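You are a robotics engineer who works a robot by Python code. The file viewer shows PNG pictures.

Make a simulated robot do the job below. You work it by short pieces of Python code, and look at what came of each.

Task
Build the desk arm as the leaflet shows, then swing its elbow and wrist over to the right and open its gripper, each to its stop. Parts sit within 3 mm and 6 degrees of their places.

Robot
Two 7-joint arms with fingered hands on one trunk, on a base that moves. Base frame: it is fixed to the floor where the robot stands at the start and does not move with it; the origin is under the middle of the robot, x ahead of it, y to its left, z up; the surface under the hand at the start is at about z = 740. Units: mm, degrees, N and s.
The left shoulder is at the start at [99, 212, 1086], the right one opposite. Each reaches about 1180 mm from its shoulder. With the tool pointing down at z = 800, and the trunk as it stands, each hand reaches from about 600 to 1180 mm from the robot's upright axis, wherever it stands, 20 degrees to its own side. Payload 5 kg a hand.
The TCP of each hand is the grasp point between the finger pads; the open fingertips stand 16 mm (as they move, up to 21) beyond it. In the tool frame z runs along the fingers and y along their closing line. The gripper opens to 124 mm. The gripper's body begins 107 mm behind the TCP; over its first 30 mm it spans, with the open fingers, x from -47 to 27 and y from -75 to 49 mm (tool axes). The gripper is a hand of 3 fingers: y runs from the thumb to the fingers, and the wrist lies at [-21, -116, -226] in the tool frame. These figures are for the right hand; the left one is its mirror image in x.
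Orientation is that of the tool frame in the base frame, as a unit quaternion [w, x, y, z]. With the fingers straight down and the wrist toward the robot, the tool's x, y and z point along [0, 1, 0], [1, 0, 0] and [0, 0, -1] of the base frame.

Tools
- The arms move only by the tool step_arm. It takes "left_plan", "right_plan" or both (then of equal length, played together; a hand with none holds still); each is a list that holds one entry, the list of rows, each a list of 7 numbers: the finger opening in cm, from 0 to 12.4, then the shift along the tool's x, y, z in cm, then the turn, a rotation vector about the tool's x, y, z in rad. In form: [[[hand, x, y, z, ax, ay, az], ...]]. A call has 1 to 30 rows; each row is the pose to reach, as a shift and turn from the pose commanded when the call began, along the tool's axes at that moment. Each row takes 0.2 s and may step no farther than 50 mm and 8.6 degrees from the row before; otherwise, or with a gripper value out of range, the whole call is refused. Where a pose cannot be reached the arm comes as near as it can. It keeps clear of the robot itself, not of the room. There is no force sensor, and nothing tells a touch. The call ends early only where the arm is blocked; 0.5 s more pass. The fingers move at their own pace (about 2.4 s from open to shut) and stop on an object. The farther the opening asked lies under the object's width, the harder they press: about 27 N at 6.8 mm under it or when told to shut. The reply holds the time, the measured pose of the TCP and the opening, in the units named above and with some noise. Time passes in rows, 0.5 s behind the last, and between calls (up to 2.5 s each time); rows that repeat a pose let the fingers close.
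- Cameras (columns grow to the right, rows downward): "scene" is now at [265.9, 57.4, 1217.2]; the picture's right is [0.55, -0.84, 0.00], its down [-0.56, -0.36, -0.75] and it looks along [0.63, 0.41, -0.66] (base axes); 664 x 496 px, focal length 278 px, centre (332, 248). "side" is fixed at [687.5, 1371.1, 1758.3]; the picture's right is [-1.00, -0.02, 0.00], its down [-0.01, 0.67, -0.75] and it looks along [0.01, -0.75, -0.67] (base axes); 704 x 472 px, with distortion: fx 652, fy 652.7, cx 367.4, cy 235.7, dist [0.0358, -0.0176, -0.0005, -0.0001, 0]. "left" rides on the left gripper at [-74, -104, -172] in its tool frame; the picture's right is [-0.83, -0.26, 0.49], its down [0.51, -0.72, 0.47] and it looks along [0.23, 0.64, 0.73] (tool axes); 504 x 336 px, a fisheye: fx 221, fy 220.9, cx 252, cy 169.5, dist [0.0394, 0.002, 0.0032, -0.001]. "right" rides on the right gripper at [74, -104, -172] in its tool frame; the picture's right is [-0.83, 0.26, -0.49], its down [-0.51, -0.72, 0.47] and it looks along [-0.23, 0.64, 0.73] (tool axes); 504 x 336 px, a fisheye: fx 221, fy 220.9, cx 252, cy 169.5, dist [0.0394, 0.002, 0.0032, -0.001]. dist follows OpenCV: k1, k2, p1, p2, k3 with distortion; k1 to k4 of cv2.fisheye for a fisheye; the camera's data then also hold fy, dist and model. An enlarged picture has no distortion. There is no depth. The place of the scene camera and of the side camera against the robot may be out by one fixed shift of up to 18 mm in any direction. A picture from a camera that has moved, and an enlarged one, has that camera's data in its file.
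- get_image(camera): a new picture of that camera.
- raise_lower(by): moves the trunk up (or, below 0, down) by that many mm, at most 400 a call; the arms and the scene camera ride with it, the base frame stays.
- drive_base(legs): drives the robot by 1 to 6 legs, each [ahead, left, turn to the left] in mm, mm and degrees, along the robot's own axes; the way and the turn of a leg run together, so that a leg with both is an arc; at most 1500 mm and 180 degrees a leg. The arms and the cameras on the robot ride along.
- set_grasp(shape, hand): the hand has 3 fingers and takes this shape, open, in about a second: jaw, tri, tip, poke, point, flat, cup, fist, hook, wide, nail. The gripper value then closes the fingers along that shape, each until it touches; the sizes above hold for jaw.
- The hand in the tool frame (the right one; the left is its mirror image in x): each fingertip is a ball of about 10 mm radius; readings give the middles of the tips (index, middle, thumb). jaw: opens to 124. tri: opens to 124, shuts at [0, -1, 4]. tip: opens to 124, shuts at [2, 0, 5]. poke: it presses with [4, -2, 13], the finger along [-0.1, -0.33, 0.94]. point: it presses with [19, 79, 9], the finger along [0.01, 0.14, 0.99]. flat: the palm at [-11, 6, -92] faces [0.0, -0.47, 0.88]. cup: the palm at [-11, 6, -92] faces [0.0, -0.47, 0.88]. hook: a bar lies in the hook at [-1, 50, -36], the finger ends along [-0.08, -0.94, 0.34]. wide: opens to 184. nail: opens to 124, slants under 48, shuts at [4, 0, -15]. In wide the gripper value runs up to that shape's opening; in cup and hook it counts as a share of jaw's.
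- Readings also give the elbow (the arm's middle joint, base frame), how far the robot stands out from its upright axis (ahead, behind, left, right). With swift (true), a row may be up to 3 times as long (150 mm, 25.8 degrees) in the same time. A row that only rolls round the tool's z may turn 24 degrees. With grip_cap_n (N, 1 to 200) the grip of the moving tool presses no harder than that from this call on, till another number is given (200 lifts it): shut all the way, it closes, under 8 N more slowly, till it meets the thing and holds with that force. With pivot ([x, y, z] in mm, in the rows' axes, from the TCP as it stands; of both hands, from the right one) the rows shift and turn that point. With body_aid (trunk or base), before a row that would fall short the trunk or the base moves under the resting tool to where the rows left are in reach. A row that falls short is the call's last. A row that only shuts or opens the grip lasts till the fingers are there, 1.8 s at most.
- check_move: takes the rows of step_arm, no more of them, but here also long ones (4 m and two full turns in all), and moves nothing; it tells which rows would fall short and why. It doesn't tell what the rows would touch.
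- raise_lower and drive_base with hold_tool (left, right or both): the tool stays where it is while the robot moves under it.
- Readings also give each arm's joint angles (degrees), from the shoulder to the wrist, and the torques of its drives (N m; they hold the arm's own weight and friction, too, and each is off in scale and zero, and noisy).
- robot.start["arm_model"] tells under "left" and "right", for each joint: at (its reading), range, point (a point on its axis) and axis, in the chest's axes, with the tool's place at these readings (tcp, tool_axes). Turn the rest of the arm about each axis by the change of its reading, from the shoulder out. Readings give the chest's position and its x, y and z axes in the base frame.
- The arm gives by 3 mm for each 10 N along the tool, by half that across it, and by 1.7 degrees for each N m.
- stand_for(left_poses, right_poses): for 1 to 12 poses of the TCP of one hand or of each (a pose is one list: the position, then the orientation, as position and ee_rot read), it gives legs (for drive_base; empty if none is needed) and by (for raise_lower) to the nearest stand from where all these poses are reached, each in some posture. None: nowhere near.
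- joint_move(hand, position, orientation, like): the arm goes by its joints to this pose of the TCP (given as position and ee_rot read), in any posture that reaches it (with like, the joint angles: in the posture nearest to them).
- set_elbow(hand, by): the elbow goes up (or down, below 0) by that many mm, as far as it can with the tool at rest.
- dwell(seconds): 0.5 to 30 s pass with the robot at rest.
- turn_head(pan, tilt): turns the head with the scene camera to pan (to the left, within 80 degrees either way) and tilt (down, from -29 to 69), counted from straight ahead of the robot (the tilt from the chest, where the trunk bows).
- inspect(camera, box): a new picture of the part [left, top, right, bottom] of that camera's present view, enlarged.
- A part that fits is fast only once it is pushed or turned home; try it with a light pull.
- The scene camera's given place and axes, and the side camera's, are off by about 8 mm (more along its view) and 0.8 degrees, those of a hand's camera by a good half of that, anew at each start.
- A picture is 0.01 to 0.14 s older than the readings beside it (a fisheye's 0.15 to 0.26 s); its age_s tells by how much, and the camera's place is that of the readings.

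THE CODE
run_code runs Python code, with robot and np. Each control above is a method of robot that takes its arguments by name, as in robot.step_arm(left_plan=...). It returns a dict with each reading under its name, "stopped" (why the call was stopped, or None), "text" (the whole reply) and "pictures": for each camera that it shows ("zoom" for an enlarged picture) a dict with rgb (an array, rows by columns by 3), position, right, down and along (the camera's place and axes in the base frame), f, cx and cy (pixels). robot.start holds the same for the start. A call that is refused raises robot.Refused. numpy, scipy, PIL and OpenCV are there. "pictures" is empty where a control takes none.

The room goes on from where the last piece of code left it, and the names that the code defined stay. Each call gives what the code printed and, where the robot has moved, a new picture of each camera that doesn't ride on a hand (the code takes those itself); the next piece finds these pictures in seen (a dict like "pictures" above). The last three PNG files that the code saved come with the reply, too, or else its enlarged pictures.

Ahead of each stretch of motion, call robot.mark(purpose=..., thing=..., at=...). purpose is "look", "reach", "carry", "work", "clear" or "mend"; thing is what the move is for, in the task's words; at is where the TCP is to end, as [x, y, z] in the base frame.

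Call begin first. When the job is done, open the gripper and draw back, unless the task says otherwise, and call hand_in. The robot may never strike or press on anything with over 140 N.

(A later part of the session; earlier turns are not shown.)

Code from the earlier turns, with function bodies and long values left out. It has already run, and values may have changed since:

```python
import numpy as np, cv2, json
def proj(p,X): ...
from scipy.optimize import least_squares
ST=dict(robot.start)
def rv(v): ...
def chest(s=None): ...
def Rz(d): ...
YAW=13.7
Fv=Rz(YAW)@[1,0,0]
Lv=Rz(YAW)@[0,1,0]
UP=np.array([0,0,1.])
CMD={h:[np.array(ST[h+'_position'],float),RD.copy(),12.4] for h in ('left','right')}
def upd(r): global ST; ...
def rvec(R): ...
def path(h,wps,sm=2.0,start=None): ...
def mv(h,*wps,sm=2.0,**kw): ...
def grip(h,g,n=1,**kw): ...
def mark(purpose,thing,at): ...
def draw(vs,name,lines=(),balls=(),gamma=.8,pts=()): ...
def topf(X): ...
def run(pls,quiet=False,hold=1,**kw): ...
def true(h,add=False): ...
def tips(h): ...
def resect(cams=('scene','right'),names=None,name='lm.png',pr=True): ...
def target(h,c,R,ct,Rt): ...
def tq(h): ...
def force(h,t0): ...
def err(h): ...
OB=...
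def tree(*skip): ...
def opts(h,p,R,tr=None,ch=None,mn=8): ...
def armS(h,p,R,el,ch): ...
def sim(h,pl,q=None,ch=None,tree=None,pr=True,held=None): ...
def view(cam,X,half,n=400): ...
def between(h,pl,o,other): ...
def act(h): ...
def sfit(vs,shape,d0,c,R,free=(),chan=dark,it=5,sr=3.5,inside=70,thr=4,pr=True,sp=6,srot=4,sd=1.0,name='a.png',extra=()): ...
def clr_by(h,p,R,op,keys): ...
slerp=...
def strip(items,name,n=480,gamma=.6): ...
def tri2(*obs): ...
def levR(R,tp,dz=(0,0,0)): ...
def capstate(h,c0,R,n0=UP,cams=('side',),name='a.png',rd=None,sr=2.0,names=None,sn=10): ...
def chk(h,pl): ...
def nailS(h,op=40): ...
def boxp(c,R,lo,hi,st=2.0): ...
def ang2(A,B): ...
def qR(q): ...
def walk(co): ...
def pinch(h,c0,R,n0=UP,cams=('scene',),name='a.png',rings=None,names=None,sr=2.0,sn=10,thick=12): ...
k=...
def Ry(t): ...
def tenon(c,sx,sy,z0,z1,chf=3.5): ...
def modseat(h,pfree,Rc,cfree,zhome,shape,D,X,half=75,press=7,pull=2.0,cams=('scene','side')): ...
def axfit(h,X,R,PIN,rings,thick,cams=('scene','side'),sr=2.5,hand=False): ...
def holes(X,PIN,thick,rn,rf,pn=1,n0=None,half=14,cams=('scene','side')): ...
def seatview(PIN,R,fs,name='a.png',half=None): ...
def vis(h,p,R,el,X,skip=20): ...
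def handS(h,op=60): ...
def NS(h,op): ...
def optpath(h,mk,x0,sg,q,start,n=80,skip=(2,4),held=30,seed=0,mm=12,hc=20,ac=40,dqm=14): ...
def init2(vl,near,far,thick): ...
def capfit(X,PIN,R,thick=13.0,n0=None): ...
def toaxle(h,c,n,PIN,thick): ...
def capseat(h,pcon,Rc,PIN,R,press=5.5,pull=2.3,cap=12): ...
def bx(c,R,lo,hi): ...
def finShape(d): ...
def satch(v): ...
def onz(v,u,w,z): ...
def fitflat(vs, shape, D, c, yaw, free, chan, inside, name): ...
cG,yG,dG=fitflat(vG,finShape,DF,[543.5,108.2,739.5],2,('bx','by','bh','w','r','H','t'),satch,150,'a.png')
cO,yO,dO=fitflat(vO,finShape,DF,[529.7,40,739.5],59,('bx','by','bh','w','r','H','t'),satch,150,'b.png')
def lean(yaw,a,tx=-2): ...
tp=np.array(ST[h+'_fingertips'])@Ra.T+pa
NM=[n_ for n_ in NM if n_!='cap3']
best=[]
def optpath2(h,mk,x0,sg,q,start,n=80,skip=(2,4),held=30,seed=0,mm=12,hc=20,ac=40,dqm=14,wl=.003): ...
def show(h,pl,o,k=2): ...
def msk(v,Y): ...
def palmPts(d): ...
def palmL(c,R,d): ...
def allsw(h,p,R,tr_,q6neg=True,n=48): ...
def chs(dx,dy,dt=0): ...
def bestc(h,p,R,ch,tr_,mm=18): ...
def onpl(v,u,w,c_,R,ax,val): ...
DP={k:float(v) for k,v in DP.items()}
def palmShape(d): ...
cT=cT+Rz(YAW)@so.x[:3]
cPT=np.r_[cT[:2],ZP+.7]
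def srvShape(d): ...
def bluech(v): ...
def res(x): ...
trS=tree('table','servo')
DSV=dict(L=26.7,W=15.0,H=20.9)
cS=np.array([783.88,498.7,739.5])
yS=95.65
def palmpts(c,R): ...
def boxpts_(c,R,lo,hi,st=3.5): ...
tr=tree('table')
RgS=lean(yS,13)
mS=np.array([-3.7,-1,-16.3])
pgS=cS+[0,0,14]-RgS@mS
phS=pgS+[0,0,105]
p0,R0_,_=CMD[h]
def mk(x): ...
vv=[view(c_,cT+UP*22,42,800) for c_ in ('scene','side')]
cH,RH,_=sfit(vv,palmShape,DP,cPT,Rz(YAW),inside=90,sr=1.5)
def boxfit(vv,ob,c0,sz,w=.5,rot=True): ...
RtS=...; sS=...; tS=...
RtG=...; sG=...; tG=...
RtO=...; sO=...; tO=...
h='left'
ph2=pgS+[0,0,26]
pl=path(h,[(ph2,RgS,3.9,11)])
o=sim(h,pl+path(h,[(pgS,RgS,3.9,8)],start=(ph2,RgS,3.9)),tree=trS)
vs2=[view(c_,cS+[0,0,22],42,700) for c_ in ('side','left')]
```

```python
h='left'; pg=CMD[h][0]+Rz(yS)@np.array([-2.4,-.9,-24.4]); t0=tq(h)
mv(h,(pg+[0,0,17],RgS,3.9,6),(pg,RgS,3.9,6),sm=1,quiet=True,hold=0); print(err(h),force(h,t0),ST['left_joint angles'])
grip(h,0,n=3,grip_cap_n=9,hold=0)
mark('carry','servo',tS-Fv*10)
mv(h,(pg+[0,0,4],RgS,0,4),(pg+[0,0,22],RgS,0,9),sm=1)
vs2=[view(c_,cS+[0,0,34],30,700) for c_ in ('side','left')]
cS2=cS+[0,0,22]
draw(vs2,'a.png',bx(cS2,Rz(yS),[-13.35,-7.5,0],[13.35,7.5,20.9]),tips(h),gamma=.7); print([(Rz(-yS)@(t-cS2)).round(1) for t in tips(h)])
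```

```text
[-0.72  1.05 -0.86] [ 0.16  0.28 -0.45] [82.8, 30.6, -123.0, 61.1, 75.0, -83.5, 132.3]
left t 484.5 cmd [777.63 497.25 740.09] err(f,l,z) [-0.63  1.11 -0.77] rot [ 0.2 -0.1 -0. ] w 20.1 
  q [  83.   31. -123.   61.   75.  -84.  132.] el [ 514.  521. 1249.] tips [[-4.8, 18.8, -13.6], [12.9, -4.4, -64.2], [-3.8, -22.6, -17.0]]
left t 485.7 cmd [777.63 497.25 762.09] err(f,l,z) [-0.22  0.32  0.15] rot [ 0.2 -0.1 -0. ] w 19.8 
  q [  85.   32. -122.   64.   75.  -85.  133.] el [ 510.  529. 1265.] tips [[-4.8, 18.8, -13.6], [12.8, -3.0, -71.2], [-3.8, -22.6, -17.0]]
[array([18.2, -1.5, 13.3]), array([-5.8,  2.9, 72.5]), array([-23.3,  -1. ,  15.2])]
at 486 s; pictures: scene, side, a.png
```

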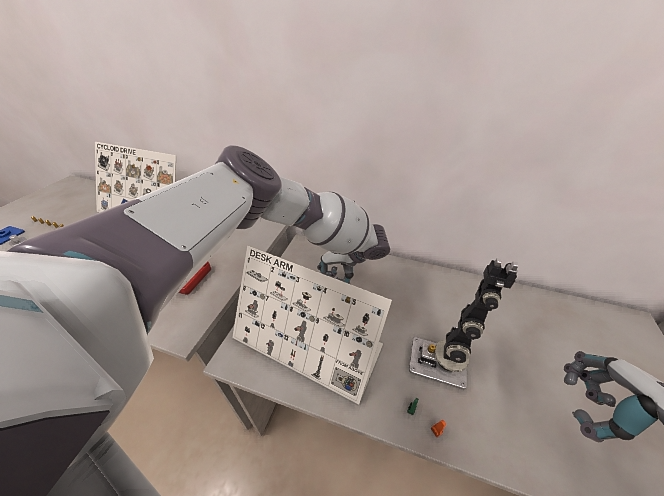

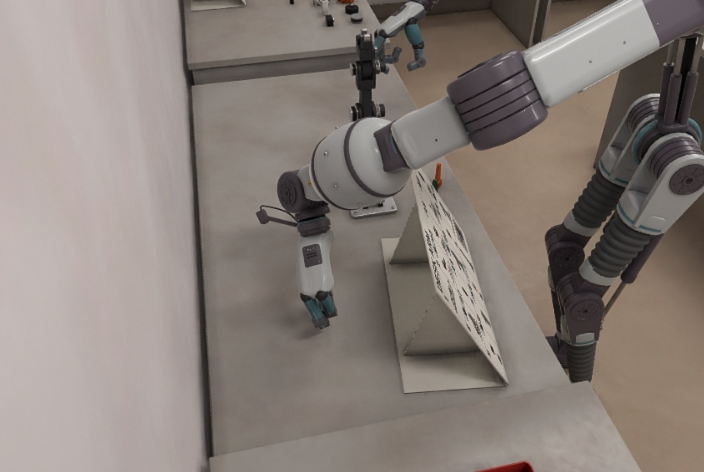

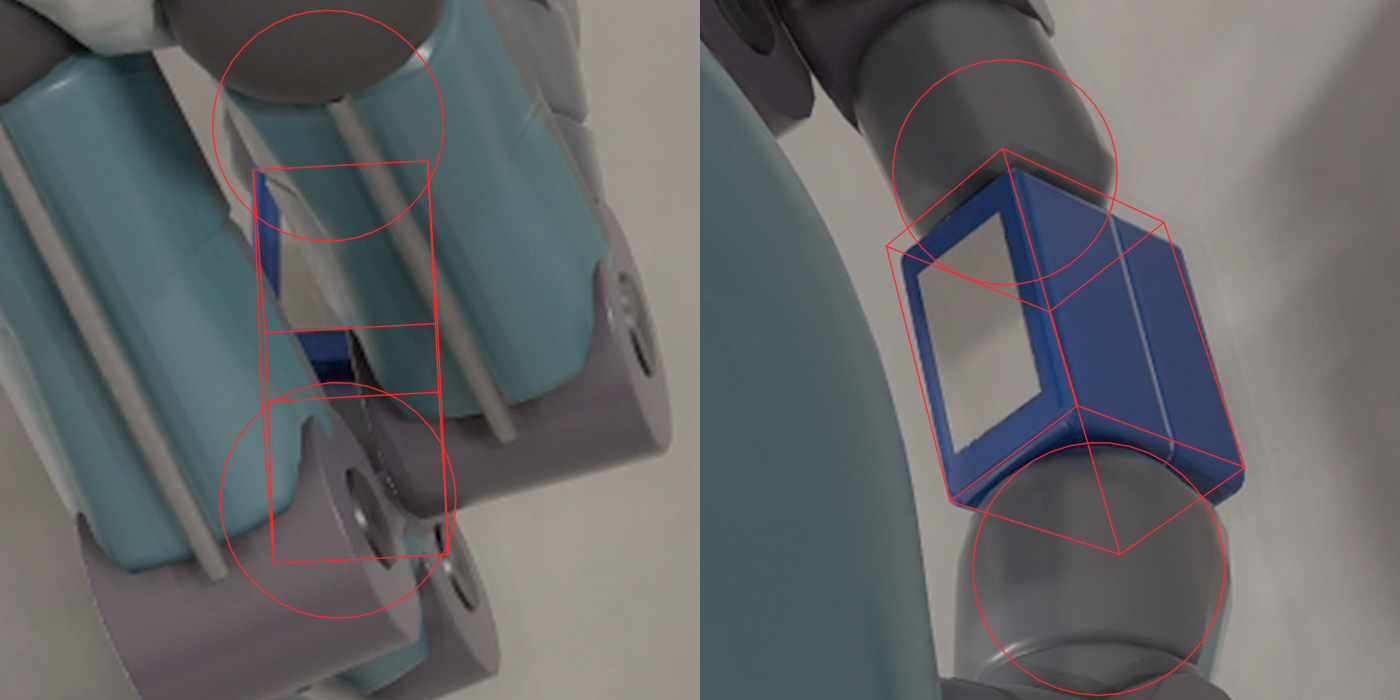

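```python
h='left'; OB.pop('servo',None); tr=tree('table')
cH,RH,_=sfit(vs2[1:],srvShape,DSV,cS2+Rz(yS)@np.array([-2.4,-.5,0]),Rz(yS),chan=bluech,inside=170,sr=1.5,sp=.7,srot=2,thr=2)
print(Rz(-yS)@(cH-cS2),np.degrees(rvec(Rz(-yS)@RH)))
pa,Ra=true(h); cbS=Ra.T@(cH-pa); RbS=Ra.T@RH; print(cbS)
RsT=Rz(-.7)@np.stack([-Lv,UP,-Fv],1); mouth=tS+Fv*4.0; print(topf(mouth)-topf(cPT))
Re=RsT@RbS.T; pe=mouth-Fv*20-Re@cbS; print(pe,Rz(-YAW)@Re[:,2])
pS,RS,_=CMD[h]
def mk(x):
    R1=rv(x[3:6]*.01)@slerp(RS,Re,.2); R2=rv(x[9:12]*.01)@slerp(RS,Re,.7)
    return [(pS+[0,0,50],RS,0,25),(x[0:3],R1,0,40),(x[6:9],R2,0,40),(pe-Fv*32,Re,0,35),(pe,Re,0,12)]
for seed in (0,1):
    pl,x1=optpath2(h,mk,[760,400,1030,0,0,0,660,190,1130,0,0,0],np.array([20,25,20,12,12,12,20,25,20,12,12,12.]),None,CMD[h],n=150,skip=(2,4),seed=seed,mm=10,hc=30,ac=40,dqm=14)
    best.append((pl,x1))
```

```text
sfit [786.3  495.28 763.49] plate [179.24 374.   763.49] rot(f,l,z) ('yaw', np.float64(94.70985498337579), array([-0.03,  0.03,  1.  ])) inl 35 / 35 {} sd [0.61 0.77 0.85 1.47 1.19 1.05]
[-3.65 -2.07  1.99] [-1.72  2.01 -0.91]
[-7.82 -3.45 -3.58]
[-16.78   0.3   10.7 ]
[ 674.84   55.79 1125.49] [ 0.96 -0.08  0.25]
[720.9, 497.6, 1026.5, 3.5, -26.6, -21.4, 642.9, 256.7, 1067.1, -41.1, 101.8, -20.7] m 4 hand 24 arm 48 err 0.2 dq 8 rows 38 len 751 [  99.   23. -136.  128.  -44.  -94.   26.]
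[742.8, 396.0, 1068.9, -16.7, 13.5, -4.7, 690.5, 209.3, 1123.8, -92.6, 40.2, -98.4] m 6 hand 24 arm 48 err 0.2 dq 9 rows 42 len 709 [  92.   28. -129.  128.  -47.  -88.   21.]
at 486 s; pictures: a.png
```

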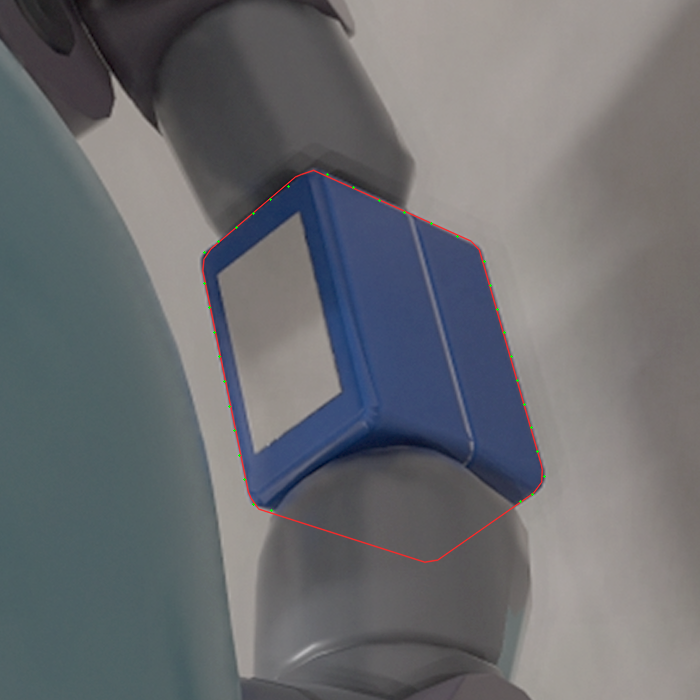

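```python
cH=cS2+Rz(yS)@np.array([-2.4,-.6,.3]); RH=Rz(yS)@rv(np.radians([-.8,1,-.9]))
cbS=Ra.T@(cH-pa); RbS=Ra.T@RH; Re=RsT@RbS.T; pe=mouth-Fv*20-Re@cbS
def mk(x):
    return [(pS+[0,0,50],RS,0,25),(x[0:3],lean(*x[3:6]),0,42),(x[6:9],lean(*x[9:12]),0,42),(pe-Fv*30,Re,0,35),(pe,Re,0,12)]
best=[]
for x0 in ([790,400,1040,30,-10,15,690,170,1170,-40,-70,20],[800,380,1060,20,0,0,720,170,1200,-60,-50,0]):
    pl,x1=optpath2(h,mk,x0,np.array([20,25,20,10,10,10,20,25,20,10,10,10.]),None,CMD[h],n=200,skip=(2,4),seed=4,mm=11,hc=30,ac=40,dqm=14)
    best.append((pl,x1))
```

```text
[754.0, 341.6, 1054.8, 86.9, -1.4, 39.4, 727.3, 45.1, 1208.5, -29.7, -27.6, -2.5] m 8 hand 28 arm 48 err 0.2 dq 8 rows 47 len 798 [  97.   24. -134.  128.  -43.  -94.   25.]
[756.5, 277.6, 1049.5, 37.8, 0.3, 19.5, 701.3, 59.0, 1202.9, -30.5, -23.2, -7.9] m 7 hand 30 arm 48 err 0.2 dq 8 rows 42 len 752 [  98.   23. -135.  128.  -42.  -94.   26.]
at 486 s; pictures: none, as the robot has not moved
```

```python
pl,x1=best[1]; o=sim(h,pl,tree=tr); show(h,pl,o,2)
print(vis(h,pl[-1][0],pl[-1][1],o[-1][1],mouth-Fv*15))
```

```text
left 42 rows; end q [  98.   23. -135.  128.  -42.  -94.   26.] elbow [ 556.  466. 1353.] maxerr 0.2 margin 7 hand 18 arm 48 dq 8
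[778. 497. 767.] [-0.23  0.01 -0.97] [  85.   32. -122.   65.   75.  -86.  133.] [ 512.  533. 1267.] 24 121 48 0
[777. 492. 807.] [-0.23  0.01 -0.97] [  89.   35. -122.   71.   75.  -88.  133.] [ 508.  551. 1295.] 24 126 74 3
[773. 449. 864.] [-0.22 -0.04 -0.98] [  95.   39. -122.   83.   73.  -87.  129.] [ 497.  577. 1338.] 25 134 113 6
[768. 394. 923.] [-0.22 -0.09 -0.97] [ 100.   42. -120.   93.   71.  -84.  122.] [ 485.  596. 1374.] 27 131 157 4
[763. 341. 981.] [-0.23 -0.15 -0.96] [ 104.   44. -117.  100.   72.  -81.  113.] [ 474.  608. 1402.] 29 106 171 4
[ 757.  287. 1038.] [-0.25 -0.19 -0.95] [ 107.   45. -114.  105.   74.  -77.  103.] [ 466.  615. 1423.] 33 108 180 4
[ 747.  239. 1077.] [-0.22 -0.22 -0.95] [ 109.   46. -111.  110.   72.  -71.   97.] [ 457.  623. 1433.] 33 112 191 3
[ 735.  193. 1109.] [-0.17 -0.26 -0.95] [ 110.   47. -109.  115.   69.  -63.   91.] [ 450.  630. 1437.] 28 82 204 3
[ 723.  147. 1141.] [-0.12 -0.3  -0.95] [ 110.   48. -107.  118.   67.  -55.   84.] [ 447.  634. 1438.] 25 49 215 4
[ 712.  101. 1173.] [-0.09 -0.35 -0.93] [ 109.   48. -104.  120.   67.  -46.   75.] [ 448.  632. 1439.] 24 30 222 4
[ 701.   65. 1197.] [-0.05 -0.37 -0.93] [ 110.   46. -103.  120.   66.  -40.   67.] [ 455.  624. 1442.] 23 43 224 2
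[ 694.   58. 1193.] [ 0.11 -0.25 -0.96] [ 110.   45. -104.  125.   53.  -45.   69.] [ 464.  612. 1447.] 19 42 222 7
[ 688.   57. 1184.] [ 0.3  -0.1  -0.95] [ 110.   42. -105.  129.   39.  -53.   70.] [ 478.  595. 1450.] 14 37 221 6
[ 681.   56. 1175.] [ 0.48  0.03 -0.87] [ 110.   38. -108.  133.   26.  -63.   68.] [ 495.  573. 1450.] 11 32 220 6
[ 674.   55. 1166.] [ 0.65  0.13 -0.75] [ 109.   34. -113.  136.   14.  -72.   65.] [ 514.  544. 1448.] 8 31 222 6
[ 668.   53. 1157.] [ 0.79  0.21 -0.57] [ 109.   29. -119.  137.    2.  -82.   60.] [ 533.  509. 1442.] 6 31 226 5
[ 661.   52. 1148.] [ 0.9   0.25 -0.36] [ 108.   24. -126.  137.   -9.  -90.   54.] [ 551.  471. 1436.] 6 34 223 5
[ 655.   51. 1138.] [ 0.96  0.25 -0.13] [ 107.   19. -133.  136.  -20.  -98.   47.] [ 564.  434. 1425.] 8 38 210 5
[ 648.   50. 1130.] [0.97 0.21 0.1 ] [ 104.   16. -139.  133.  -31. -102.   37.] [ 572.  411. 1403.] 8 41 193 4
[ 654.   52. 1124.] [0.96 0.17 0.23] [ 101.   18. -140.  130.  -39. -101.   29.] [ 570.  424. 1378.] 6 33 167 1
[ 671.   56. 1124.] [0.96 0.17 0.24] [  99.   22. -137.  129.  -42.  -96.   27.] [ 560.  456. 1361.] 10 19 156 0
{'scene': 38, 'side': 54}
at 486 s; pictures: none, as the robot has not moved
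```

```python
h='left'; mark('carry','servo',pe+Fv*20)
run({h:pl[:20]},hold=0); print('plan',o[19][0].round())
o2=sim(h,pl[20:],tree=tr)
assert max(a[2] for a in o2)<1 and min(a[5] for a in o2)>35 and ST['left_gripper_width']>17
run({h:pl[20:]},hold=1)
resect(('scene','side'),names=NM,pr=False)
vv=[view(c_,mouth-Fv*22,30,800) for c_ in ('scene','side')]
cH,RH,_=sfit(vv,srvShape,DSV,mouth-Fv*20,RsT,chan=bluech,inside=170,sr=3.5,thr=2); print(topf(cH)-topf(mouth),Rz(-YAW)@np.degrees(rvec(RH@RsT.T)))
```

```text
left t 490.2 cmd [ 706.14   78.77 1188.83] err(f,l,z) [ 0.41  0.41 -0.08] rot [-0.1 -0.   0.2] w 19.7 
  q [ 110.   47. -104.  120.   68.  -41.   70.] el [ 449.  629. 1440.] tips [[-4.8, 18.8, -13.6], [12.8, -3.0, -71.2], [-3.8, -22.6, -17.0]]
plan [ 109.   47. -103.  120.   68.  -42.   70.]
left 22 rows; end q [  98.   23. -136.  128.  -42.  -94.   26.] elbow [ 557.  465. 1354.] maxerr 0.2 margin 6 hand 17 arm 154 dq 8
left t 495.2 cmd [ 673.14   56.7  1123.95] err(f,l,z) [ 1.19 -0.78 -0.81] rot [0.1 0.2 0.1] w 19.3 
  q [  91.   29. -127.  128.  -46.  -87.   19.] el [ 530.  508. 1305.] tips [[-4.8, 18.8, -13.6], [12.8, -3.0, -71.2], [-2.3, -23.0, -16.0]]
sfit [ 672.27   58.59 1116.88] plate [ -36.8   -22.26 1116.88] rot(f,l,z) ('yaw', np.float64(-77.41942680518405), array([-0.98, -0.22, -0.02])) inl 58 / 60 {} sd [0.1  0.16 0.17 0.63 0.8  0.56]
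[-20.64  -0.17  -0.11] [ 1.31 -0.89 -0.69]
at 495 s; pictures: scene, side, lm.png, a.png
```

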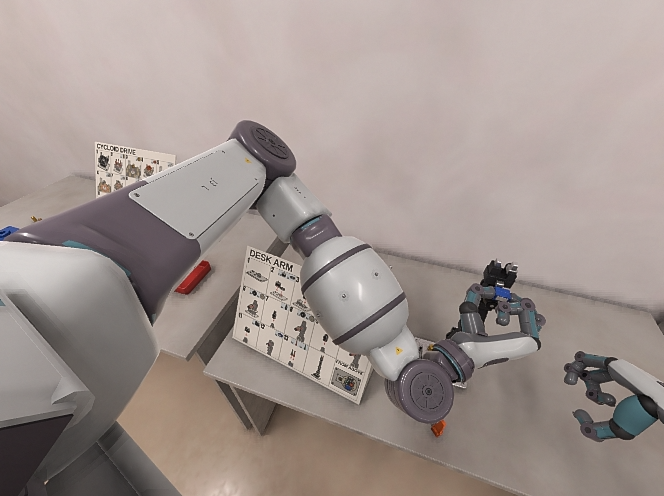

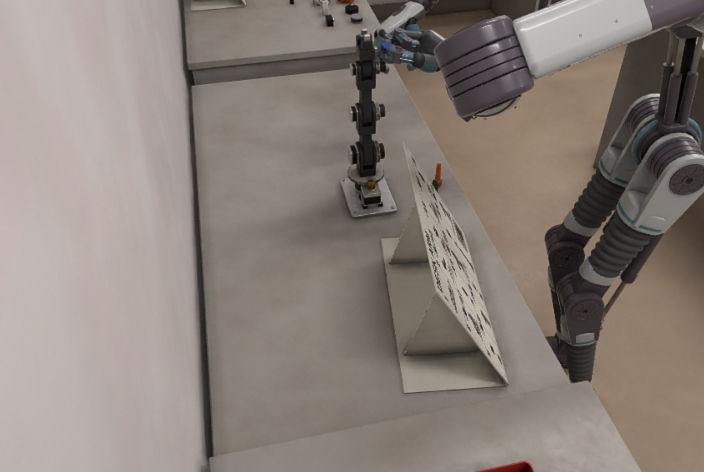

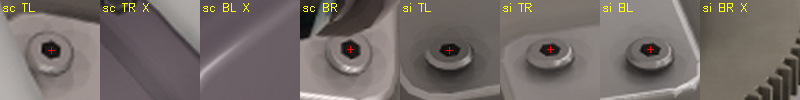

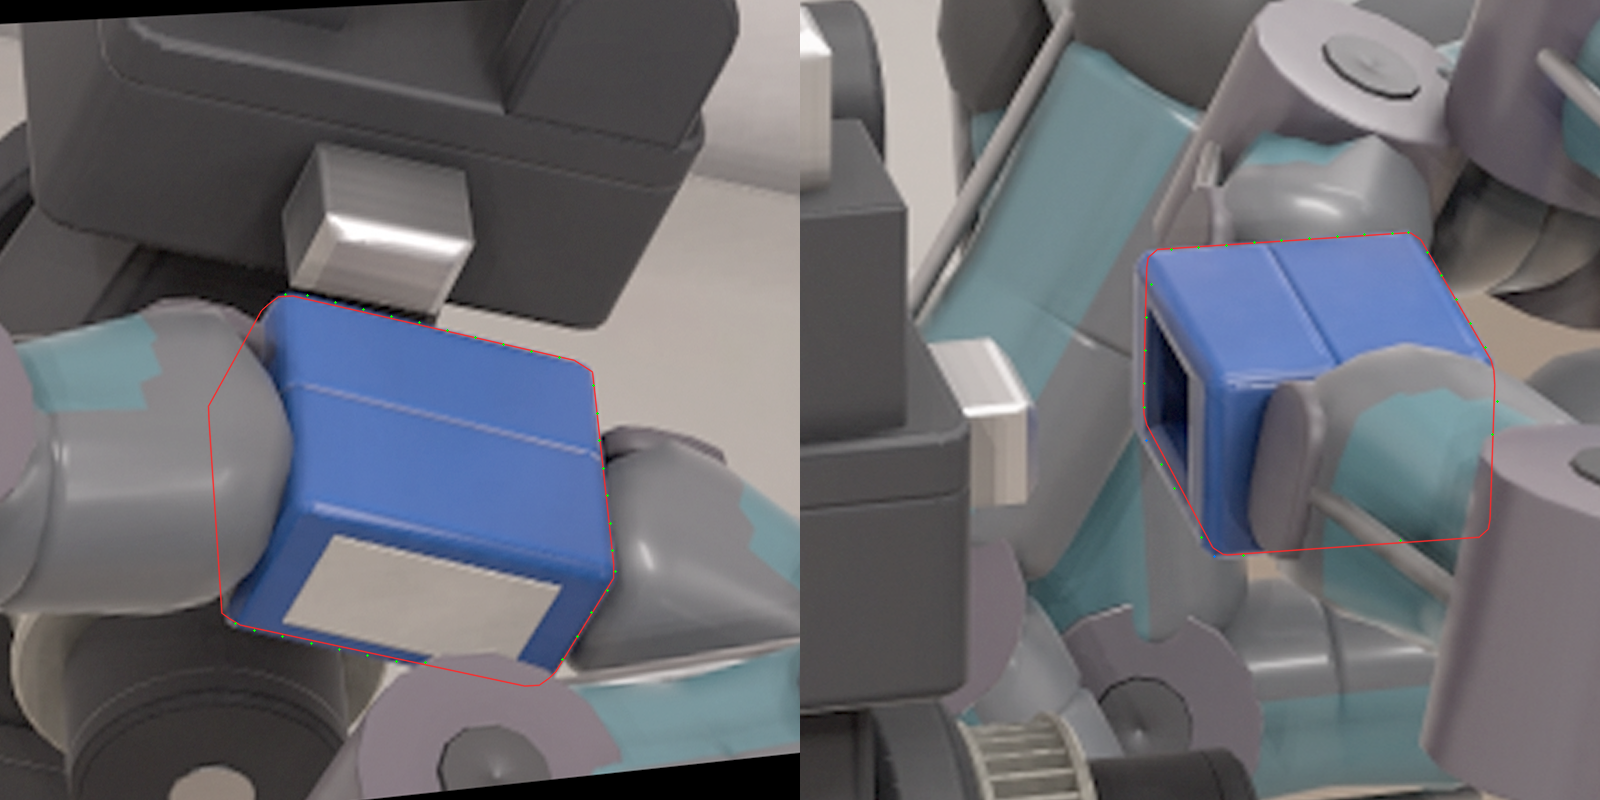

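```python
h='left'; Rt=rv(rvec(RsT@RH.T)*.7)@RH
pcon,Rc=target(h,cH,RH,mouth-Fv*.4,Rt); t0=tq(h)
mark('work','servo',pcon)
mv(h,(pcon-Fv*13,Rc,0,4),(pcon-Fv*3.5,Rc,0,3.5),sm=1,quiet=True); print(err(h),force(h,t0),ST[h+'_gripper_width'])
vv=[view(c_,mouth-Fv*10,30,800) for c_ in ('scene','side')]
cH,RH,_=sfit(vv,srvShape,DSV,mouth-Fv*3.9,RsT,chan=bluech,inside=170,sr=2.5,thr=2); print(topf(cH)-topf(mouth),Rz(-YAW)@np.degrees(rvec(RH@RsT.T)))
```

```text
[ 0.73  0.68 -0.67] [ 0.49  0.52 -0.18] 19.6
sfit [ 688.11   63.4  1116.96] plate [ -20.26  -21.42 1116.96] rot(f,l,z) ('yaw', np.float64(-77.06598750945315), array([-0.97, -0.22, -0.03])) inl 53 / 56 {} sd [0.11 0.17 0.17 0.61 0.89 0.64]
[-4.11  0.67 -0.03] [ 0.1  -1.46 -0.33]
at 497 s; pictures: scene, side, a.png
```

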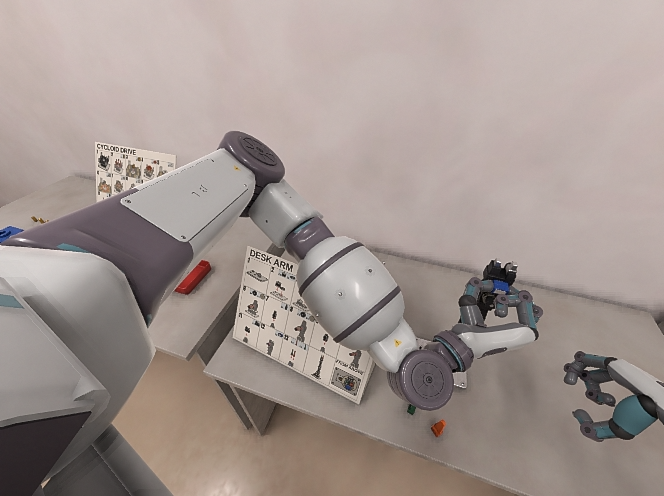

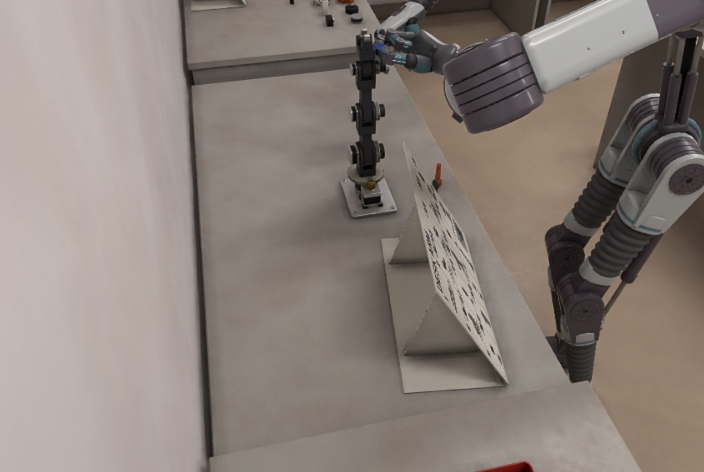

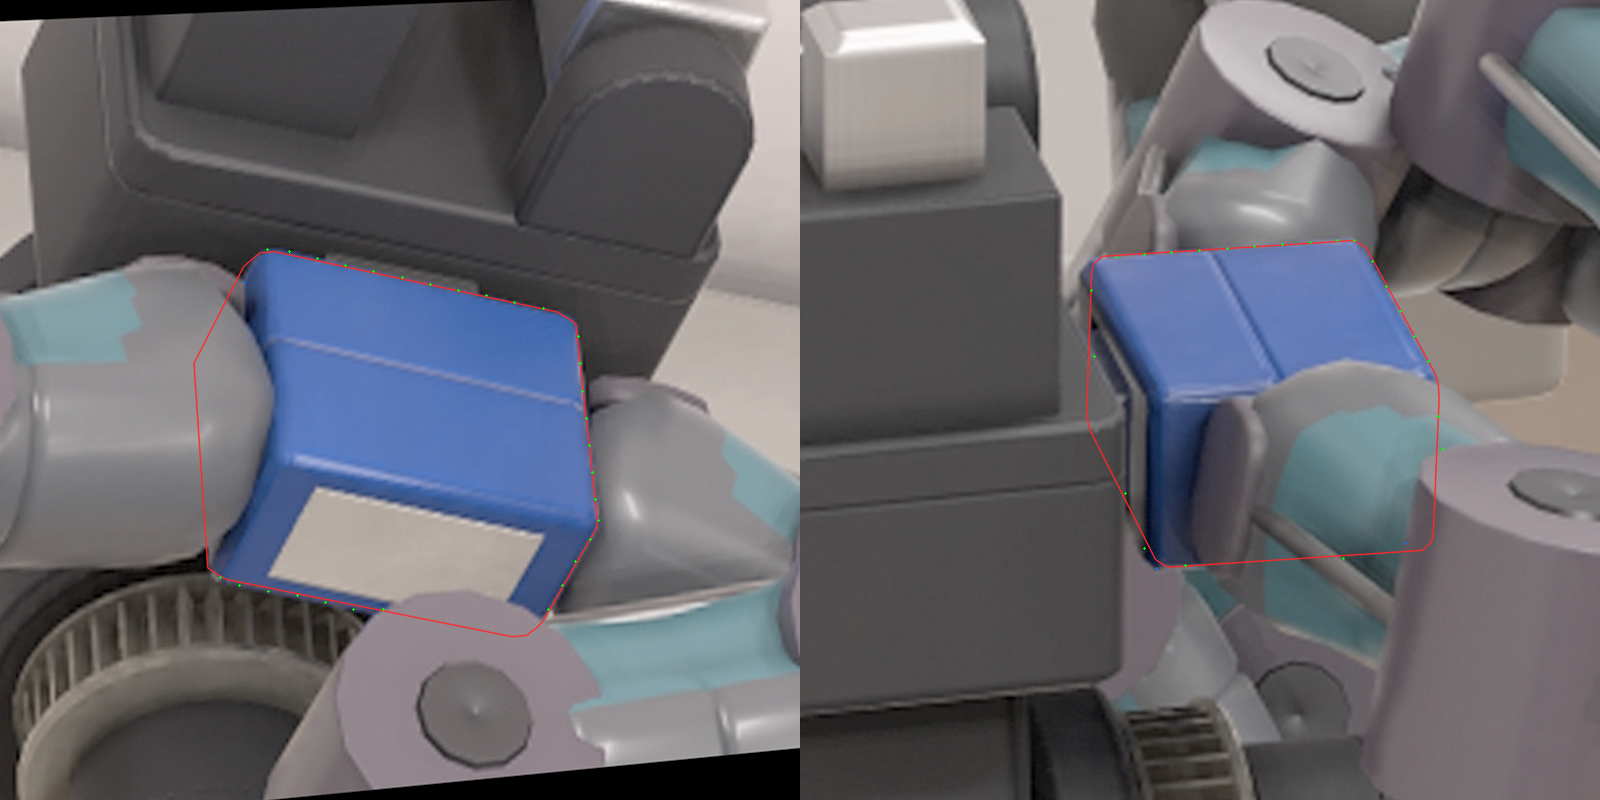

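```python
h='left'; pcon=pcon-Lv*.4
mv(h,(pcon+Fv*7,Rc,0,2.5),sm=1,quiet=True,grip_cap_n=14); print('press',err(h),force(h,t0),ST[h+'_gripper_width'])
va=[view(c_,mouth-Fv*6,30,480) for c_ in ('scene','side')]
mv(h,(pcon-Fv*2.6,Rc,0,3),sm=1,quiet=True); print('pull',err(h),force(h,t0),ST[h+'_gripper_width'])
vb=[view(c_,mouth-Fv*6,30,480) for c_ in ('scene','side')]
draw([va[0],vb[0],va[1],vb[1]],'a.png',bx(mouth-Fv*.3,RsT,[-13.35,-7.5,0],[13.35,7.5,20.9])+bx(cPT,Rz(YAW),[-16.5,-24,0],[16.5,24,20.5]),gamma=.65)
```

```text
press [-4.22  0.72 -0.16] [ 8.49 -0.52 -2.34] 19.6
pull [ 2.36  0.27 -0.09] [-3.28  0.3   0.16] 18.3
at 500 s; pictures: scene, side, a.png
```

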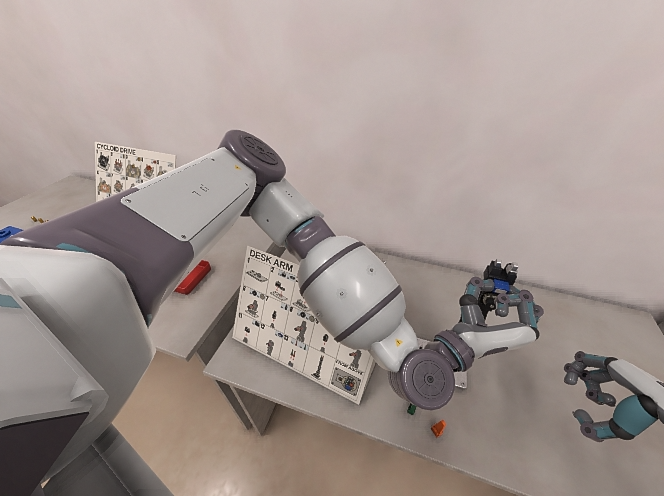

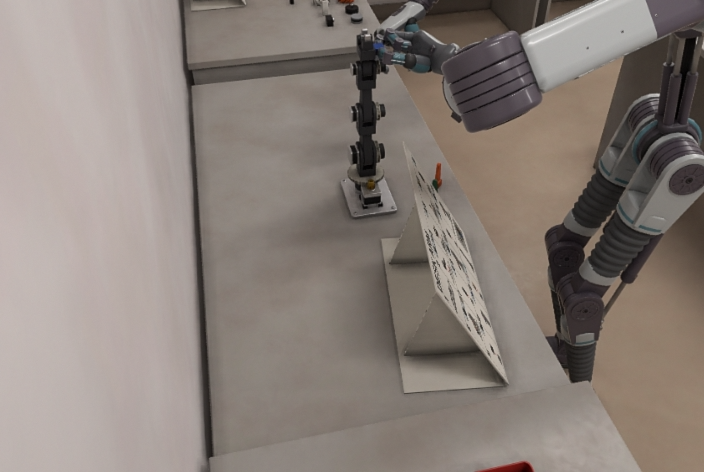

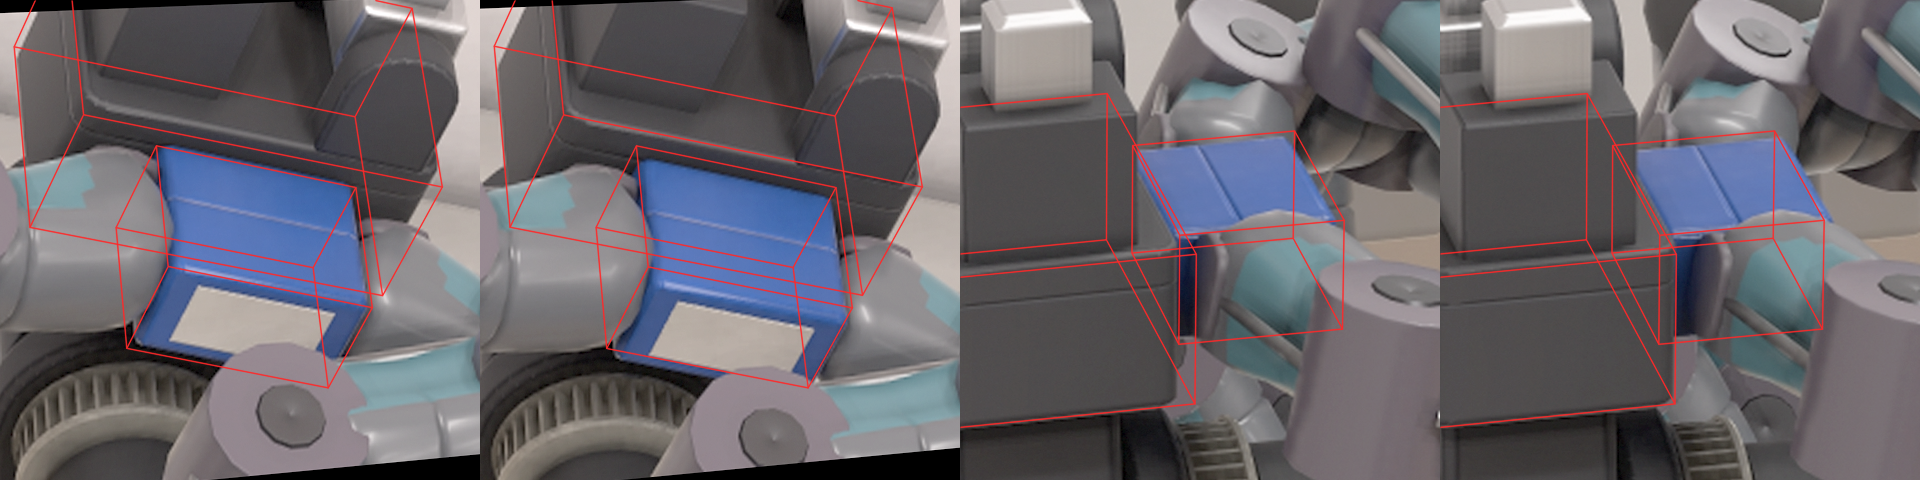

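```python
OB['srvT']=boxpts_(mouth,RsT,[-13.35,-7.5,0],[13.35,7.5,21])
def finpts(c,R): return np.vstack([boxpts_(c,R,[-11,-8,0],[11,8,16]),boxpts_(c,R,[-10,-3.1,16],[10,3.1,40]),boxpts_(c,R,[-7.5,-3.1,40],[7.5,3.1,71])])
OB['green']=finpts(cG,Rz(yG)); OB['orange']=finpts(cO,Rz(yO)); tr=tree('table')
mR=np.array([3.5,-1,-16.0])
for a in (8,12,15,20):
    R=lean(yG,a); p=cG+[0,0,13]-R@mR; print(a,clr_by('right',p,R,36,['green','orange','leaf']),opts('right',p,R,tr))
RgG=lean(yG,14); pgG=cG+[0,0,13]-RgG@mR
pR0,RR0,_=CMD['right']; pL0,RL0,_=CMD['left']
phG=pgG+[0,0,24]
plR=path('right',[(pgG+[8,-25,125],RgG,3.6,35),(pgG+[0,0,78],RgG,3.6,25),(phG,RgG,3.6,14)],sm=2.5)
pwL=np.array([600,235,1135.]); RwL=Rz(8)@RL0
plL=path('left',[(pL0-Fv*30,RL0,4.2,11),(pwL,RwL,4.2,40)],start=(pL0,RL0,4.2),sm=2)
oR=sim('right',plR,tree=tr); oL=sim('left',plL,tree=tr); print([int(a[4]) for a in oR],[int(a[4]) for a in oL])
def pair(plL,oL,plR,oR):
    n=max(len(plL),len(plR)); out=[]
    for i in range(n):
        a=min(i,len(plL)-1); b=min(i,len(plR)-1); p,R,g=plL[a]; H=handS('left',max(g*10,30))
        A=np.vstack([np.c_[H[:,:3]@R.T+p,H[:,3]],armS('left',p,R,oL[a][1],chest())[:16]])
        out.append(int(between('right',[plR[b]],[oR[b]],A)))
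    return out
print(pair(plL,oL,plR,oR))
for X in (tG,cG): print(vis('left',pwL,RwL,oL[-1][1],X))
```

```text
8 {'green': (3, [3, -28, -14]), 'orange': (27, [-18, 0, -41]), 'leaf': (109, [9, -54, -14])} [([67, 32, -117, 115, 2, -70, 115], 1148, 29, 123)]
12 {'green': (3, [3, -28, -14]), 'orange': (23, [-10, 15, -128]), 'leaf': (109, [9, -54, -14])} [([67, 33, -118, 115, 0, -66, 119], 1151, 29, 119)]
15 {'green': (3, [3, -28, -14]), 'orange': (19, [-10, 15, -128]), 'leaf': (109, [9, -54, -14])} [([61, 37, -110, 115, -2, -63, 114], 1123, 29, 116)]
20 {'green': (3, [3, -28, -14]), 'orange': (13, [-10, 15, -128]), 'leaf': (109, [9, -54, -14])} [([60, 38, -110, 115, -5, -58, 119], 1126, 29, 111)]
right 16 rows; end q [ 45.  39. -90. 118.  -1. -66.  97.] elbow [ 347. -397. 1066.] maxerr 0.3 margin 14 hand 5 arm 137 dq 9
left 10 rows; end q [  86.   53. -131.  142.  -60.  -87.   16.] elbow [ 403.  668. 1293.] maxerr 0.2 margin 2 hand 4 arm 138 dq 5
[143, 126, 102, 78, 56, 39, 38, 48, 45, 25, 12, 7, 7, 5, 4, 4] [3, 3, 8, 14, 17, 29, 53, 85, 110, 119]
[120, 96, 60, 33, 25, 26, 31, 40, 53, 67, 81, 93, 105, 116, 119, 120]
{'scene': 147, 'side': 182}
{'scene': 65, 'side': 153}
at 500 s; pictures: none, as the robot has not moved
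```

```python
pwL=np.array([650,250,1165.]); RwL=rv(Lv*np.radians(10))@RL0
plL=path('left',[(pL0-Fv*30,RL0,4.2,11),(pL0-Fv*40+Lv*70+UP*15,RL0,4.2,35),(pwL,RwL,4.2,40)],start=(pL0,RL0,4.2),sm=2)
plR=[(pR0,RR0,4.5)]*4+path('right',[(pgG+[8,-25,125],RgG,3.6,35),(pgG+[0,0,78],RgG,3.6,25),(phG,RgG,3.6,14)],sm=2.5)
oR=sim('right',plR,tree=tr); oL=sim('left',plL,tree=tr); print([int(a[4]) for a in oR],[int(a[4]) for a in oL]); pp_=pair(plL,oL,plR,oR); print(pp_)
for X in (tG,cG): print(vis('left',pwL,RwL,oL[-1][1],X))
assert min(pp_)>55 and min(a[3] for a in oL)>5 and min(a[4] for a in oL[5:])>25
mark('clear','servo',pwL)
grip('left',4.2,n=1,hold=0,quiet=True,grip_cap_n=200)
mark('reach','green finger',pgG)
k=len(plR)-4
run({'left':plL,'right':plR[:k]},hold=1)
resect(('scene','side','right'),names=NM)
h='right'; pa,Ra=act(h); tp=np.array(ST[h+'_fingertips'])@Ra.T+pa
vv=[view(c_,cG+[0,0,45],60,700) for c_ in ('scene','side','right')]
def finL(c,R): return bx(c,R,[-11,-8,0],[11,8,16])+[np.array([[x,s*3.1,z] for x,z in [(10,16)]+[(5.6*np.cos(t),65.4+5.6*np.sin(t)) for t in np.linspace(0,np.pi,9)]+[(-10,16),(10,16)]])@R.T+c for s in (-1,1)]
draw(vv,'a.png',finL(cG,Rz(yG)),tp,gamma=.7); print([(Rz(-yG)@(t-cG)).round(1) for t in tp])
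```

```text
right 20 rows; end q [ 45.  39. -90. 118.  -1. -66.  97.] elbow [ 347. -397. 1066.] maxerr 0.3 margin 14 hand 5 arm 137 dq 9
left 11 rows; end q [  99.   64. -130.  143.  -49.  -64.   27.] elbow [ 344.  717. 1358.] maxerr 0.3 margin 1 hand 4 arm 138 dq 7
[146, 146, 146, 146, 143, 126, 102, 78, 56, 39, 38, 48, 45, 25, 12, 7, 7, 5, 4, 4] [3, 3, 8, 15, 19, 25, 37, 58, 84, 105, 113]
[125, 124, 120, 124, 136, 141, 140, 141, 150, 150, 140, 128, 130, 140, 153, 163, 170, 176, 181, 183]
{'scene': 113, 'side': 124}
{'scene': 133, 'side': 147}
Traceback (most recent call last):
  File "code268", line 6, in <module>
    assert min(pp_)>55 and min(a[3] for a in oL)>5 and min(a[4] for a in oL[5:])>25
           ^^^^^^^^^^^^^^^^^^^^^^^^^^^^^^^^^^^^^^^^^^^^^^^^^^^^^^^^^^^^^^^^^^^^^^^^
AssertionError
at 500 s; pictures: none, as the robot has not moved
```

```python
for pwL,RwL in [(np.array([555,235,1000.]),RL0),(np.array([570,225,1020.]),RL0)]:
    plL=path('left',[(pL0-Fv*38,RL0,4.2,11),(pL0-Fv*70+Lv*60-UP*45,RL0,4.2,35),(pwL,RwL,4.2,40)],start=(pL0,RL0,4.2),sm=2)
    oL=sim('left',plL,tree=tr); print([int(a[4]) for a in oL],[int(a[3]) for a in oL]); pp_=pair(plL,oL,plR,oR); print(pp_)
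    for X in (tG,cG): print(vis('left',pwL,RwL,oL[-1][1],X))
```

```text
left 12 rows; end q [  73.   52. -135.  129.  -79.  -84.   26.] elbow [ 379.  663. 1221.] maxerr 0.3 margin 10 hand 4 arm 138 dq 5
[3, 4, 9, 18, 29, 37, 52, 75, 65, 61, 60, 60] [16, 16, 15, 14, 13, 12, 11, 11, 11, 10, 10, 11]
[125, 124, 120, 118, 121, 121, 113, 107, 104, 100, 91, 64, 37, 17, 5, 2, 4, 8, 12, 13]
{'scene': 177, 'side': 295}
{'scene': 40, 'side': 104}
left 12 rows; end q [  75.   52. -135.  131.  -76.  -84.   25.] elbow [ 390.  660. 1233.] maxerr 0.2 margin 11 hand 4 arm 138 dq 4
[3, 3, 8, 16, 27, 34, 46, 64, 67, 60, 57, 57] [16, 16, 15, 14, 13, 12, 11, 11, 11, 11, 10, 12]
[125, 124, 120, 117, 117, 115, 103, 95, 92, 88, 76, 47, 20, 3, -3, -1, 5, 12, 18, 20]
{'scene': 177, 'side': 268}
{'scene': 30, 'side': 114}
at 500 s; pictures: none, as the robot has not moved
```

```python
rs=np.random.RandomState(0); bs=None; xb=np.array([570,300,1050,-15,0,0,70,60,-30.])
def mkL(x):
    Rw=Rz(x[3])@rv(Lv*np.radians(x[4]))@rv(Fv*np.radians(x[5]))@RL0
    return path('left',[(pL0-Fv*40,RL0,4.2,11),(pL0-Fv*x[6]+Lv*x[7]+UP*x[8],slerp(RL0,Rw,.3),4.2,35),(x[:3],Rw,4.2,40)],start=(pL0,RL0,4.2),sm=2)
for i in range(120):
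    x=xb+(rs.randn(9)*[20,20,20,8,8,8,10,10,15]*np.array([1,.5,.25][i%3]) if i else 0); pl=mkL(x); o=sim('left',pl,tree=tr,pr=False); pp_=pair(pl,o,plR,oR)
    vz=min(min(vis('left',pl[-1][0],pl[-1][1],o[-1][1],X).values()) for X in (tG,cG))
    k=[min(a[3] for a in o)/10,min(a[4] for a in o[5:])/35,min(a[5] for a in o)/50,min(pp_)/60,vz/40]
    s=sum(min(a,1) for a in k)+2*min(min(k),1)-len(pl)*.04-np.linalg.norm(x[:3]-pL0)*.002-np.abs(x[3:6]).sum()*.003
    if bs is None or s>bs: bs,xb,kb=s,x,k
print(xb.round(),np.round(kb,2)); plL=mkL(xb); oL=sim('left',plL,tree=tr); show('left',plL,oL); print(pair(plL,oL,plR,oR))
```

```text
[ 609.  243. 1094.   -8.   -3.   -4.   70.   57.  -57.] [1.05 1.01 2.76 1.02 2.1 ]
left 12 rows; end q [  86.   60. -135.  133.  -82.  -72.   38.] elbow [ 354.  704. 1298.] maxerr 0.2 margin 11 hand 4 arm 138 dq 6
[ 688.   60. 1124.] [0.96 0.18 0.23] [  88.   31. -123.  127.  -47.  -84.   19.] [ 522.  522. 1286.] 16 3 137 0
[ 669.   56. 1124.] [0.96 0.18 0.23] [  87.   30. -124.  129.  -47.  -86.   17.] [ 523.  517. 1279.] 15 9 143 1
[ 646.   59. 1115.] [0.96 0.18 0.23] [  86.   30. -125.  130.  -50.  -88.   16.] [ 520.  518. 1267.] 13 29 147 2
[ 615.   98. 1077.] [0.96 0.15 0.24] [  83.   35. -131.  131.  -60.  -89.   20.] [ 495.  550. 1248.] 13 45 145 5
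[ 609.  167. 1080.] [0.96 0.11 0.26] [  85.   45. -135.  132.  -70.  -83.   27.] [ 445.  624. 1272.] 11 65 160 5
[ 609.  233. 1092.] [0.96 0.08 0.28] [  87.   58. -136.  133.  -80.  -74.   36.] [ 372.  692. 1298.] 10 68 173 4
[125, 124, 120, 117, 117, 116, 108, 100, 101, 102, 96, 77, 63, 61, 67, 75, 85, 94, 100, 102]
at 500 s; pictures: none, as the robot has not moved
```

```python
mark('clear','servo',plL[-1][0])
grip('left',4.2,n=1,hold=0,quiet=True,grip_cap_n=200)
mark('reach','green finger',pgG)
plR=[(pR0,RR0,4.5)]*4+path('right',[(pgG+[8,-25,125],RgG,3.6,35),(pgG+[0,0,74],RgG,3.6,25)],sm=2.5)
run({'left':plL,'right':plR},hold=1)
resect(('scene','side','right'),names=NM)
h='right'; pa,Ra=act(h); tp=np.array(ST[h+'_fingertips'])@Ra.T+pa
vv=[view(c_,cG+[0,0,55],62,640) for c_ in ('scene','side','right')]
def finL(c,R): return bx(c,R,[-11,-8,0],[11,8,16])+[np.array([[x,s*3.1,z] for x,z in [(10,16)]+[(5.6*np.cos(t),65.4+5.6*np.sin(t)) for t in np.linspace(0,np.pi,9)]+[(-10,16),(10,16)]])@R.T+c for s in (-1,1)]
draw(vv,'a.png',finL(cG,Rz(yG)),tp,gamma=.7); print([(Rz(-yG)@(t-cG)).round(1) for t in tp])
vb=[view(c_,mouth-Fv*2+UP*8,40,700) for c_ in ('scene','side')]
draw(vb,'b.png',bx(mouth-Fv*.3,RsT,[-13.35,-7.5,0],[13.35,7.5,20.9])+sum([bx(c_,R,-s/2,s/2) for c_,R,s in ((tG,RtG,sG),(tO,RtO,sO))],[]),gamma=.65)
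```

```text
left t 505.0 cmd [ 609.36  243.31 1094.24] err(f,l,z) [-0.96 -1.68  0.14] rot [-0.   0.2  0.3] w 42.3 
  q [  74.   64. -122.  133.  -84.  -65.   36.] el [ 315.  716. 1265.] tips [[-3.4, 30.0, -14.8], [13.1, -4.0, -56.7], [-1.7, -32.4, -17.0]]
right t 505.0 cmd [544.17 108.81 810.17] err(f,l,z) [-1.29 -0.26 -0.04] rot [-0.1  0.1  0.4] w 35.1 
  q [ 48.  40. -88. 123.   3. -70.  95.] el [ 357. -406. 1082.] tips [[4.4, 27.8, -15.0], [-12.7, -4.6, -57.0], [2.3, -28.8, -16.6]]
scene dev [-0.06 -0.02 -0.07 -0.   -0.01  0.01] {'TL': 0.2, 'BL': 0.2, 'BR': 0.2}
side dev [ 0.   -0.02  0.03  0.01  0.    0.01] {'TL': 0.2, 'TR': 0.1, 'BL': 0.2}
right dev [ 0.12  0.25  0.18 -0.08  0.02  0.  ] {'TL': 0.4, 'BL': 0.3}
[array([26.4, -0.4, 87.9]), array([ -7.2, -27. , 123.5]), array([-30.2,  -2.7,  87.1])]
at 505 s; pictures: scene, side, lm.png, a.png, b.png
```

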